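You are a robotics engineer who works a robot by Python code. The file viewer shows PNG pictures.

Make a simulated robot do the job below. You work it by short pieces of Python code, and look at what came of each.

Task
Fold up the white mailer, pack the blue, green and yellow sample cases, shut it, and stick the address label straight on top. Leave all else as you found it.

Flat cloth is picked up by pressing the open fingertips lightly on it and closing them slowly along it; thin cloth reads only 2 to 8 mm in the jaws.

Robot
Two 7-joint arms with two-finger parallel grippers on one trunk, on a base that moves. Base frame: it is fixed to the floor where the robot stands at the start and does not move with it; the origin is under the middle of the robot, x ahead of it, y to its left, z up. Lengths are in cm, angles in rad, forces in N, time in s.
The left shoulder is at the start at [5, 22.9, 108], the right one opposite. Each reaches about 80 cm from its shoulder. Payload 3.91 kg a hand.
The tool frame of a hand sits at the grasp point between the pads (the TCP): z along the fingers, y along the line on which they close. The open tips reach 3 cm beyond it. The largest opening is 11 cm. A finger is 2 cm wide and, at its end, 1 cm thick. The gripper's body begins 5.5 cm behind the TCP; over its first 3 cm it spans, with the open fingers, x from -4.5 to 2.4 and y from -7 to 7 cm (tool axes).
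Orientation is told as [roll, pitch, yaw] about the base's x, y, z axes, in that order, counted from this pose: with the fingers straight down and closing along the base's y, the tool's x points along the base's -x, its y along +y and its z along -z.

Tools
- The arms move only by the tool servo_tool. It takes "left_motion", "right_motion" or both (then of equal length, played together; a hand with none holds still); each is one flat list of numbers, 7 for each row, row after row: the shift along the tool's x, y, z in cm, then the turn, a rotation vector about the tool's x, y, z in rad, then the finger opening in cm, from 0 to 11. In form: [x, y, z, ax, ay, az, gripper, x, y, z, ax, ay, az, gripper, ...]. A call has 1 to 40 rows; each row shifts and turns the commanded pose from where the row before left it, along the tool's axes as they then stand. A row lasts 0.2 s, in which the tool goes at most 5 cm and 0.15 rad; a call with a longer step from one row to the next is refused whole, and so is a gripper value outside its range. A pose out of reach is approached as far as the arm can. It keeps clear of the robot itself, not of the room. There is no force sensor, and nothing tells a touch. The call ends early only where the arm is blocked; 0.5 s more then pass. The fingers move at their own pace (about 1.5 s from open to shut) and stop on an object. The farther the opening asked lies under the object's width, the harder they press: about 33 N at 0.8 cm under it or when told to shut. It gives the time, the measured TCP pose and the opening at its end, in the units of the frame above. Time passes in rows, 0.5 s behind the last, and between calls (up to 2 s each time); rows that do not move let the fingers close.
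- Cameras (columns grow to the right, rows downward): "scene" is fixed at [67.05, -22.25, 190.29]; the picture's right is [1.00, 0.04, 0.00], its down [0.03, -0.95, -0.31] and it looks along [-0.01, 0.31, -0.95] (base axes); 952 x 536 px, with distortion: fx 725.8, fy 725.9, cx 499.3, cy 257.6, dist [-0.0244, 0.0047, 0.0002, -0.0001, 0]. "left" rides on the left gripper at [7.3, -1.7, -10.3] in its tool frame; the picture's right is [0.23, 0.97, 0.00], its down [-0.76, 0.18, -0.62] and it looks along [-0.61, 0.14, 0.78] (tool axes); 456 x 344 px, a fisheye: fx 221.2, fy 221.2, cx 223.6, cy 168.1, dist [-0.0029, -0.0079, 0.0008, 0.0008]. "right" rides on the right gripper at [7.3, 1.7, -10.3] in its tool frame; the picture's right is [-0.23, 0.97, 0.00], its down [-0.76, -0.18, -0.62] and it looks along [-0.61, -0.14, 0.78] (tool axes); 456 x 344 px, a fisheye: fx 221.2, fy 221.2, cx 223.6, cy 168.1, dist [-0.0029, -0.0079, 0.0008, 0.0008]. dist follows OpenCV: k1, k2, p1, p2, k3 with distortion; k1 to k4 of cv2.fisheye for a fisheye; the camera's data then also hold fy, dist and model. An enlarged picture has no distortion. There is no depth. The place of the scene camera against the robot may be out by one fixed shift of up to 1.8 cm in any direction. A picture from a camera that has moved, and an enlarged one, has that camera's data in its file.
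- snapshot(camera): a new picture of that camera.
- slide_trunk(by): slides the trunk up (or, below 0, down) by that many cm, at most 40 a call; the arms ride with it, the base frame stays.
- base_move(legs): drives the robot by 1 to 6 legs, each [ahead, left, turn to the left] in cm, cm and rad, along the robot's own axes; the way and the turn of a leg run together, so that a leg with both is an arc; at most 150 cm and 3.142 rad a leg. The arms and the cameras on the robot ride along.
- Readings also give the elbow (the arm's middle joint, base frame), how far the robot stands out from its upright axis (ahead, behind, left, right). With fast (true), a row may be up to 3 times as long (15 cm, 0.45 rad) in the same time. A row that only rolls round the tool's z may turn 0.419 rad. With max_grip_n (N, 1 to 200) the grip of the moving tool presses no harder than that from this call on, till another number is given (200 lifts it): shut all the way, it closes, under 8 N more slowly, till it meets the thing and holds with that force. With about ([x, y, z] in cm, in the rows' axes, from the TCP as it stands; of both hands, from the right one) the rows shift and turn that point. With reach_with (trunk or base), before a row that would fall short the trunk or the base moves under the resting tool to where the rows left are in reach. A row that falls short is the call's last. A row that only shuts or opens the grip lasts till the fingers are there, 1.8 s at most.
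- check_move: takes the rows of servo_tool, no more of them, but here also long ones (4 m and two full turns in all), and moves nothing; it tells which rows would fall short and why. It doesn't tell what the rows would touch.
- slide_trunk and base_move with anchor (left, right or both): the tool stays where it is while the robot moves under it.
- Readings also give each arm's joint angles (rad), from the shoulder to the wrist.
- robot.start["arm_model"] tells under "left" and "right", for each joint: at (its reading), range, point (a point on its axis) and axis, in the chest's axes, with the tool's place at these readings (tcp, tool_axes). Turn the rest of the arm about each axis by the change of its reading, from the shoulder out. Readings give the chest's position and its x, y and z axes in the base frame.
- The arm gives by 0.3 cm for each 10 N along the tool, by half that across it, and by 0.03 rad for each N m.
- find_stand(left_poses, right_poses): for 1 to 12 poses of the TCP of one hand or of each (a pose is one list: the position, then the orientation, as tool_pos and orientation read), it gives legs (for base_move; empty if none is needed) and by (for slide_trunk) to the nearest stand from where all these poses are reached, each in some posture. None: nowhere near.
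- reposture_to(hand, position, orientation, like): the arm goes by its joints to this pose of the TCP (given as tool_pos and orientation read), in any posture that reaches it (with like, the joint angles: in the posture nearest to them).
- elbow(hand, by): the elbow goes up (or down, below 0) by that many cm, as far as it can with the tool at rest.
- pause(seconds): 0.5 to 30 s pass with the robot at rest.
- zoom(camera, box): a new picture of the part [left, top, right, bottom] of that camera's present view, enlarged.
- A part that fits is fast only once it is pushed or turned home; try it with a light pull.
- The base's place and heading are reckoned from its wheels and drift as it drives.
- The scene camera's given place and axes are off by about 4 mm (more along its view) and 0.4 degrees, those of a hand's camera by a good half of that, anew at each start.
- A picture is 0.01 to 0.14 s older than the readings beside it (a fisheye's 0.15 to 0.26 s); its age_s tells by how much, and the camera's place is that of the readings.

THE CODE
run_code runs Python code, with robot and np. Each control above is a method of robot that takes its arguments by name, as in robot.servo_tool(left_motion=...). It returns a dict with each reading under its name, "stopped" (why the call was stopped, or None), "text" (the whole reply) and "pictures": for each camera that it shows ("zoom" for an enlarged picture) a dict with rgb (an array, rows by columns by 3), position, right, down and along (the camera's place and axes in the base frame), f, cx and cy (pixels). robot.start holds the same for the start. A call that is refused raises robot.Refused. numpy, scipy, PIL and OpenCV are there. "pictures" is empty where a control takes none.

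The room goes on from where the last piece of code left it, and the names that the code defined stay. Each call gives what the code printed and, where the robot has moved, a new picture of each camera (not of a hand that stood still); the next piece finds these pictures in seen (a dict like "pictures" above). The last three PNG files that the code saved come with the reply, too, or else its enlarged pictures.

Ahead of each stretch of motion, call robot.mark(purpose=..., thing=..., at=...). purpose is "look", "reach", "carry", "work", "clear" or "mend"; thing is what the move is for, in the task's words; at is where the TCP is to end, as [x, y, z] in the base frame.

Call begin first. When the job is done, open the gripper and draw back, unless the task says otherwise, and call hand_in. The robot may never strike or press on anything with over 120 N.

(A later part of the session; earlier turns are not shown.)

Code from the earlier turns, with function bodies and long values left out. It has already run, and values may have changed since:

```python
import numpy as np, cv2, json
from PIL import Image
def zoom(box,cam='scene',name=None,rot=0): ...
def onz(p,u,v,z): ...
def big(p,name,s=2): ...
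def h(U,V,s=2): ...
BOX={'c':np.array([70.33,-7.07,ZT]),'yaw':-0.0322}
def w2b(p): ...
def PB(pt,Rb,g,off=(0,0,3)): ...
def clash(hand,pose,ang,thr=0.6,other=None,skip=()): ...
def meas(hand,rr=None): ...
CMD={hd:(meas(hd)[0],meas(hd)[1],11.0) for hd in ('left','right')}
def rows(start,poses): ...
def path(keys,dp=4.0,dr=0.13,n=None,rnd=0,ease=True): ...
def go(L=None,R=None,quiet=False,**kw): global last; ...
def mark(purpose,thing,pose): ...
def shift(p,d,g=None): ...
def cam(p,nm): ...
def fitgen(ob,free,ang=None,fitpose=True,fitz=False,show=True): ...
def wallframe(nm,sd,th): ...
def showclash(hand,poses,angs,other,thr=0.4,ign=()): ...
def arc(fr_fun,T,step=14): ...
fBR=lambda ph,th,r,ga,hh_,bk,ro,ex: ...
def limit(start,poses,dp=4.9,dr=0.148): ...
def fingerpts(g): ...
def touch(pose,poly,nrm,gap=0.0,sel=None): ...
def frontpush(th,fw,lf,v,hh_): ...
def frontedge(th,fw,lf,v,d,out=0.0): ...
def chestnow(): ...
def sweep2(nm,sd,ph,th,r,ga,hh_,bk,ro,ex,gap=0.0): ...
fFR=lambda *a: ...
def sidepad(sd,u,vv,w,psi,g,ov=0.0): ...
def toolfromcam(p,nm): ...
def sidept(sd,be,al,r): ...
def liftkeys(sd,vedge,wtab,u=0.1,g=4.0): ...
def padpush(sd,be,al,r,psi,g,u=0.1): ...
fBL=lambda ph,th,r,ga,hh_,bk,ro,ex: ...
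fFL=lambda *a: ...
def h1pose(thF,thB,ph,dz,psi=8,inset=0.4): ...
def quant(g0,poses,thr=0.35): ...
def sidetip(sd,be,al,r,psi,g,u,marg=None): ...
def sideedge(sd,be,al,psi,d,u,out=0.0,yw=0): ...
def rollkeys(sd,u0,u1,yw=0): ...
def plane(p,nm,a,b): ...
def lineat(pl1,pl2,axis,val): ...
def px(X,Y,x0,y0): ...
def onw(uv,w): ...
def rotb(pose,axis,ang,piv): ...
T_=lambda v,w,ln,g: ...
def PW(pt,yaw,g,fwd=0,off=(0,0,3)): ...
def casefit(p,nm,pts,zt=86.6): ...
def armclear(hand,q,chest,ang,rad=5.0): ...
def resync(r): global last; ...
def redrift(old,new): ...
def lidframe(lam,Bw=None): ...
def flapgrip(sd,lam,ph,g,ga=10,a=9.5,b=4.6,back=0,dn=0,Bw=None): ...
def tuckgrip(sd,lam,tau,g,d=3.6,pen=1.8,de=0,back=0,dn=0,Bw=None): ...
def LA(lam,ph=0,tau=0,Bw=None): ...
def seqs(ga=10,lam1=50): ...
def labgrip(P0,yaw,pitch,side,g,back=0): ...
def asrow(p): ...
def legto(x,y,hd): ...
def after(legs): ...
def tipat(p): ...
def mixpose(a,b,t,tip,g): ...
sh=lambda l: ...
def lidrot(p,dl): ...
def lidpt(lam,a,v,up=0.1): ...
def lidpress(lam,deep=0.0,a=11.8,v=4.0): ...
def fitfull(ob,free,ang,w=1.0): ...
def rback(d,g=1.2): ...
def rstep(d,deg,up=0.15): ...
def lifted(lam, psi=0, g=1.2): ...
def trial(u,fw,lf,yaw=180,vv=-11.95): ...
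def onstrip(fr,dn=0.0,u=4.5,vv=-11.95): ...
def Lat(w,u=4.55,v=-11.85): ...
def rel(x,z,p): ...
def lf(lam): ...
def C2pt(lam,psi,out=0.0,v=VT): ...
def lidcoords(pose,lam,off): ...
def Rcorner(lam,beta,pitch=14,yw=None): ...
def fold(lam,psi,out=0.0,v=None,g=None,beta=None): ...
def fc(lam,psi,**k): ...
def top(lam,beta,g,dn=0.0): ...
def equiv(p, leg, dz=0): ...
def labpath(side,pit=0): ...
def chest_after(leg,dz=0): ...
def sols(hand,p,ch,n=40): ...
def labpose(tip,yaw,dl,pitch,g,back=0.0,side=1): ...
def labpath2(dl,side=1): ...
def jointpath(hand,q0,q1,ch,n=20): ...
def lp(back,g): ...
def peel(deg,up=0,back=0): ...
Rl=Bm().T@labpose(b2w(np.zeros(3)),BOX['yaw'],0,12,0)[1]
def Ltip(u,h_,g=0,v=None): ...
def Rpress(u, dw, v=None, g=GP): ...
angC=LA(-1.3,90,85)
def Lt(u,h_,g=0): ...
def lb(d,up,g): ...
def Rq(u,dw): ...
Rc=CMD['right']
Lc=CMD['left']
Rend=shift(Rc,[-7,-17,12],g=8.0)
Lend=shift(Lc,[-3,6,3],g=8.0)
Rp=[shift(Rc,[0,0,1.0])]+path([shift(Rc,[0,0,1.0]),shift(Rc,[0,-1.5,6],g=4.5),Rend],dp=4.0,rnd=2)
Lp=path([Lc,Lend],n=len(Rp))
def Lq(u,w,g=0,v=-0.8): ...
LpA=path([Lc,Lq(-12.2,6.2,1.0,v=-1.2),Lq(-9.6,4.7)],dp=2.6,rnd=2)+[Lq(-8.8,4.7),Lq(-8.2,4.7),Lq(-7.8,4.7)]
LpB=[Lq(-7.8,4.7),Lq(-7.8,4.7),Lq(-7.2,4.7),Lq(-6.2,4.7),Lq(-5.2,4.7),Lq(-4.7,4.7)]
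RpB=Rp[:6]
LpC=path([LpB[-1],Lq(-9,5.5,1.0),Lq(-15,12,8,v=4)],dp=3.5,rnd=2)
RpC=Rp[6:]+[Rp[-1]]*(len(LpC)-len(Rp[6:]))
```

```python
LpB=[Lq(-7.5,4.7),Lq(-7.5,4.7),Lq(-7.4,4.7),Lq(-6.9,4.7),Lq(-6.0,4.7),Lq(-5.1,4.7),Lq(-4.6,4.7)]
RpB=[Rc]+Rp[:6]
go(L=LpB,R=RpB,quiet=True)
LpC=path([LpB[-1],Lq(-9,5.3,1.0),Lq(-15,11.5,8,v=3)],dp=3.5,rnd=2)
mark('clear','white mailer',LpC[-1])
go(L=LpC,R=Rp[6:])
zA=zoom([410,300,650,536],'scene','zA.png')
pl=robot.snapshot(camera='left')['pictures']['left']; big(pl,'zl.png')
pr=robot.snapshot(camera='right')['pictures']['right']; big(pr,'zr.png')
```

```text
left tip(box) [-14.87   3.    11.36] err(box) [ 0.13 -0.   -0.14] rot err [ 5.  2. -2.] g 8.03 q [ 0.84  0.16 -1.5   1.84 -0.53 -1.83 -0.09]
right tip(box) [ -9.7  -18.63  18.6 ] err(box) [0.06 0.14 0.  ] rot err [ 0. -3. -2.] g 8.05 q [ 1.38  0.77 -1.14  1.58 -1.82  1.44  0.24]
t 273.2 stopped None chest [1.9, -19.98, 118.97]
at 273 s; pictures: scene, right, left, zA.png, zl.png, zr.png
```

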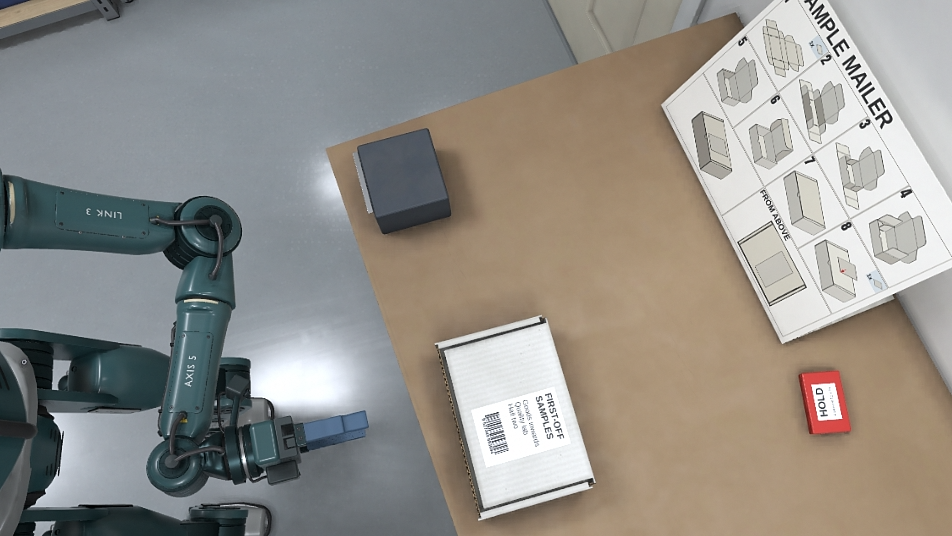

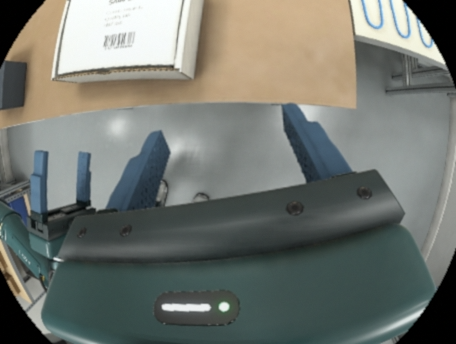

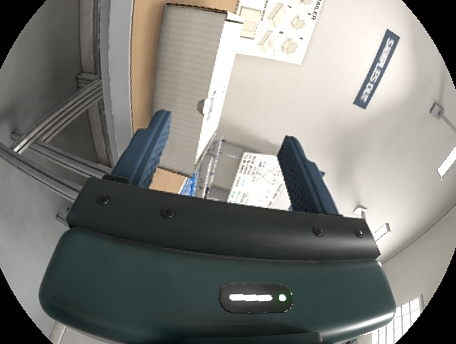

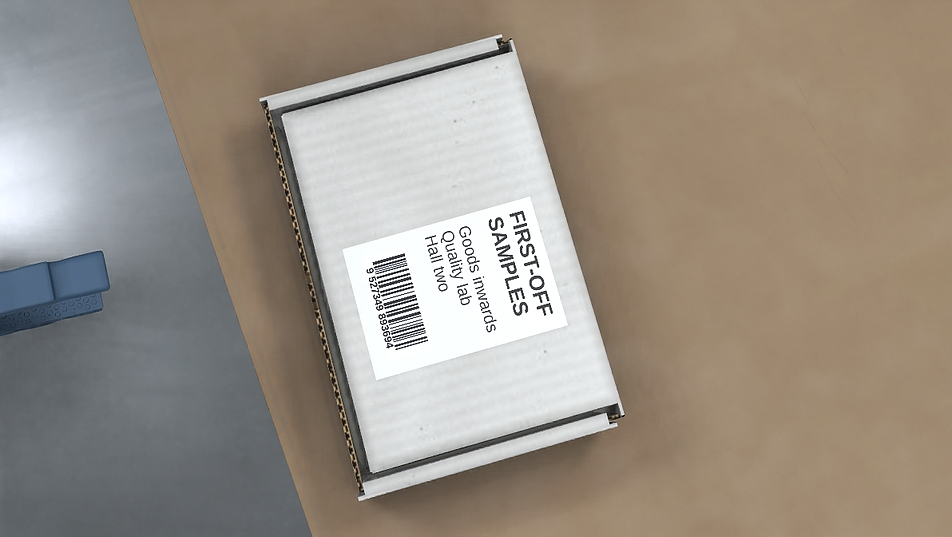

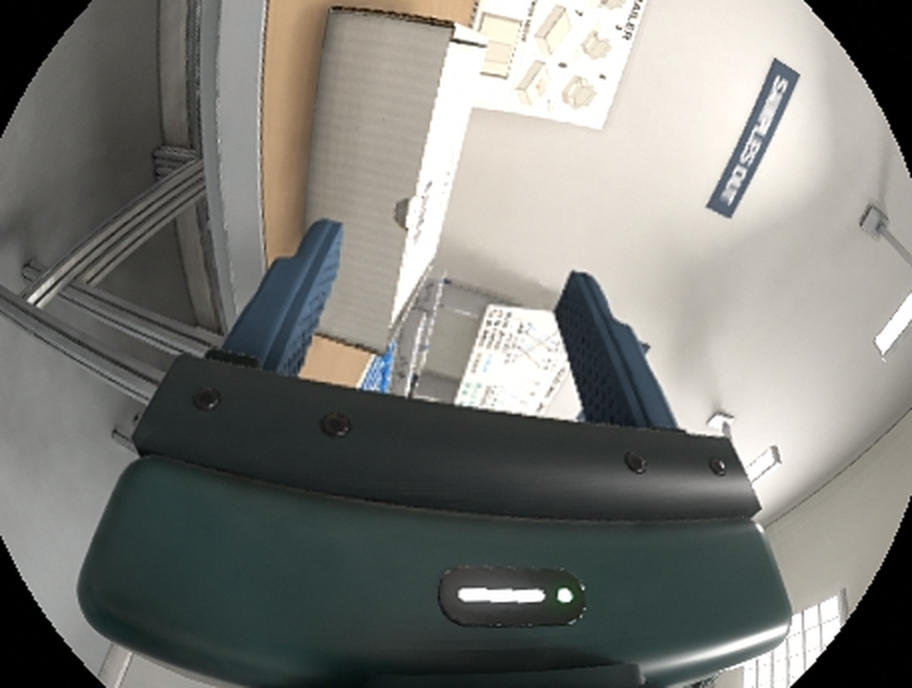

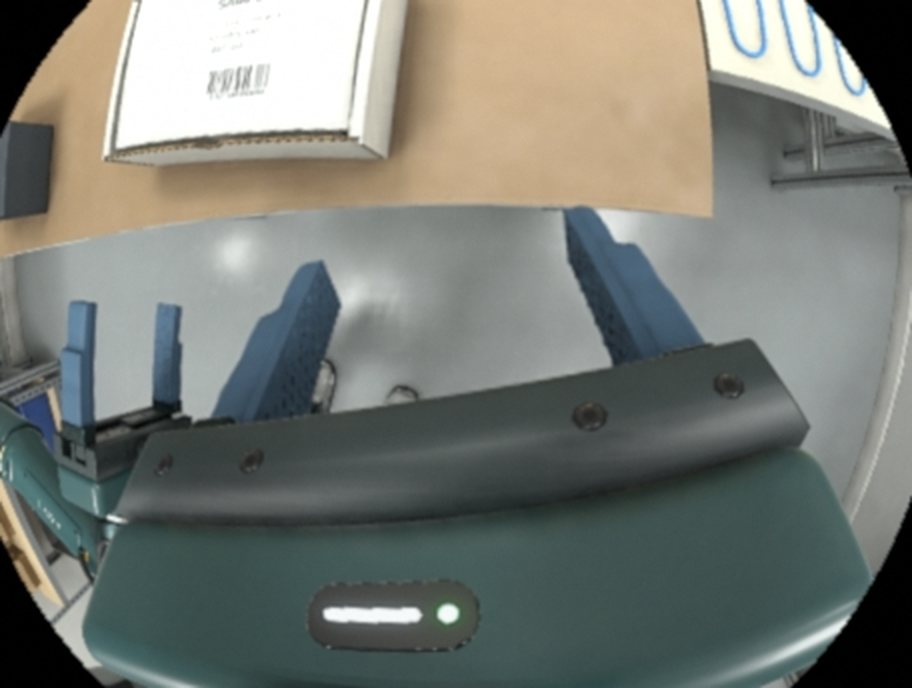

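```python
obS=[('scene',zA,uv,sp) for uv,sp in [((371,473),('lid',3)),((282,114),('lid',2)),((624,415),('B',3)),((617,427),('oR',2)),((360,500),('oR',3)),((360,494),('F',3)),((266,108),('F',2)),((260,100),('oL',3)),((501,35),('oL',2)),((512,40),('B',2))]]
obH=[('right',pr,h(105,158),('oL',3)),('right',pr,h(357,141),('oR',3)),('right',pr,h(388,158),('oR',0)),('right',pr,h(117,147),('lid',2)),('right',pr,h(348,130),('lid',3))]
c,yaw,a=fitgen(obS+obH,['lid','B','F'],LA(-1.5,90,85)); print('lam',180-a['lid']-a['B'])
c,yaw,a=fitgen(obS,['B','F'],LA(-1.5,90,85))
BOX['c']=c; BOX['yaw']=yaw; qs=cam(zA,'scene')
C=np.array([w2b(onz(qs,*uv,85.1+w)) for uv,w in (((343,249),6.95),((376,380),6.95),((567,325),7.22),((530,197),7.22))])
print(C.round(2),'centre',C.mean(0),'angle deg',np.degrees(np.arctan2(*(C[2]+C[3]-C[0]-C[1])[[1,0]])))
z1=zoom([180,55,260,135],'left','z1.png')
s0=robot.start['pictures']['scene']['rgb']; s1=robot.snapshot(camera='scene')['pictures']['scene']['rgb']
Image.fromarray(np.vstack([s0,s1])).save('cmp.png')
```

```text
c [ 69.69 -13.26  85.1 ] yaw 0.2917 {'lid': 95.9, 'B': 86.0, 'F': 90.8} res [0.04 0.04 0.2  0.14 0.15 0.08 0.24 0.04 0.15 0.11 0.15 0.27 0.03 0.06 0.25]
lam -1.9000000000000057
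c [ 69.69 -13.29  85.1 ] yaw 0.2947 {'B': 85.3, 'F': 90.9} res [0.13 0.04 0.13 0.14 0.1  0.06 0.2  0.09 0.14 0.07]
[[-4.92  1.93  6.95]
 [-4.95 -5.67  6.95]
 [ 6.4  -5.62  7.22]
 [ 6.43  1.93  7.22]] centre [ 0.74 -1.86  7.09] angle deg 0.12617986223717093
at 273 s; pictures: z1.png, cmp.png
```

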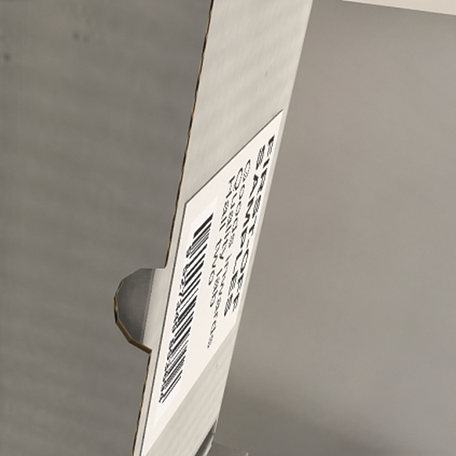

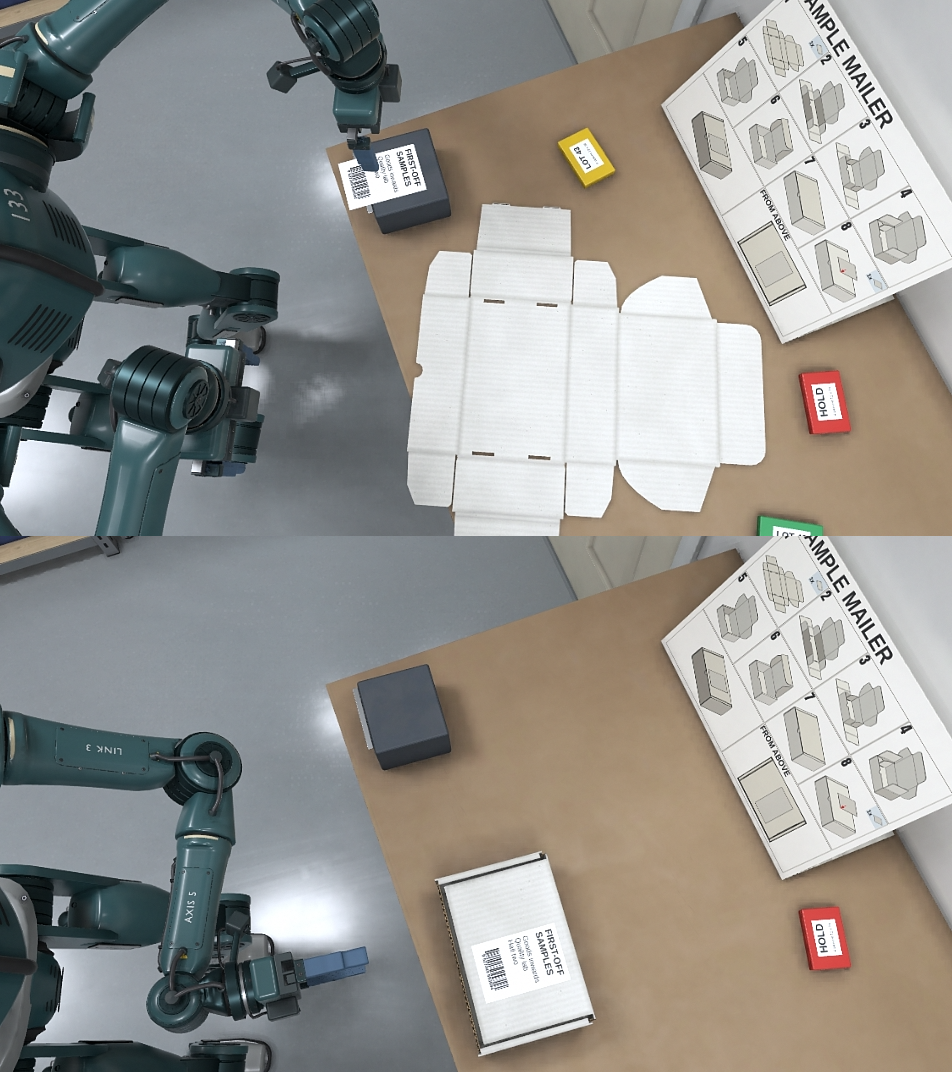

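```python
r=robot.pause(seconds=4)
zB=zoom([410,300,650,536],'scene','zB.png')
d=np.abs(cv2.GaussianBlur(zB['rgb'].astype(np.float32),(0,0),1.5)-cv2.GaussianBlur(zA['rgb'].astype(np.float32),(0,0),1.5)).mean(2)
print(d.mean(),np.percentile(d,99.9),r['time'])
```

```text
0.30123025 2.2669046 277.2
at 277 s; pictures: scene, zB.png
```

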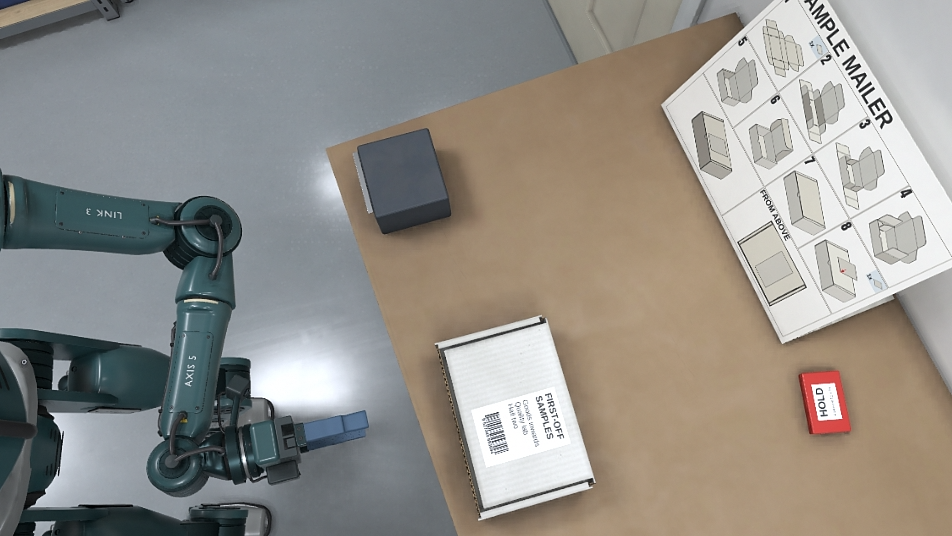

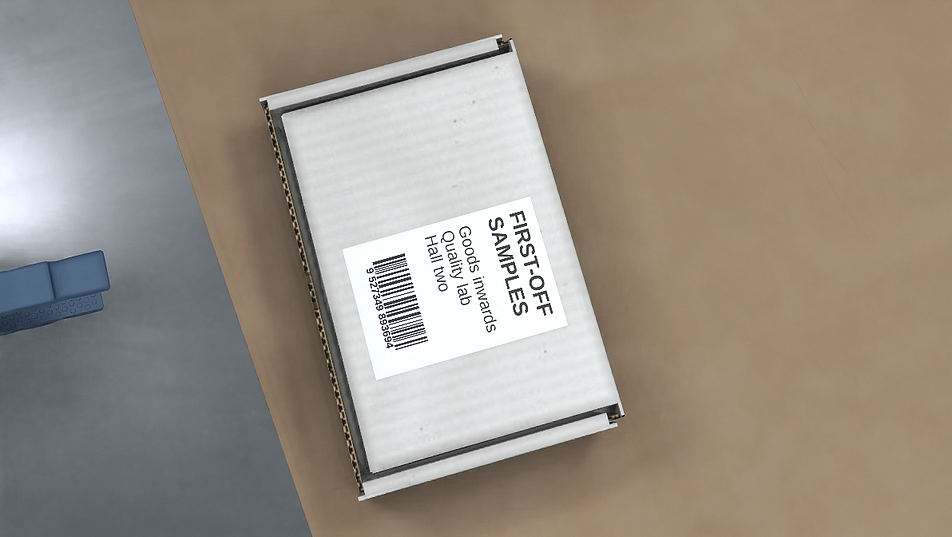

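Request:
hand_in()

```text
Handed in.
```

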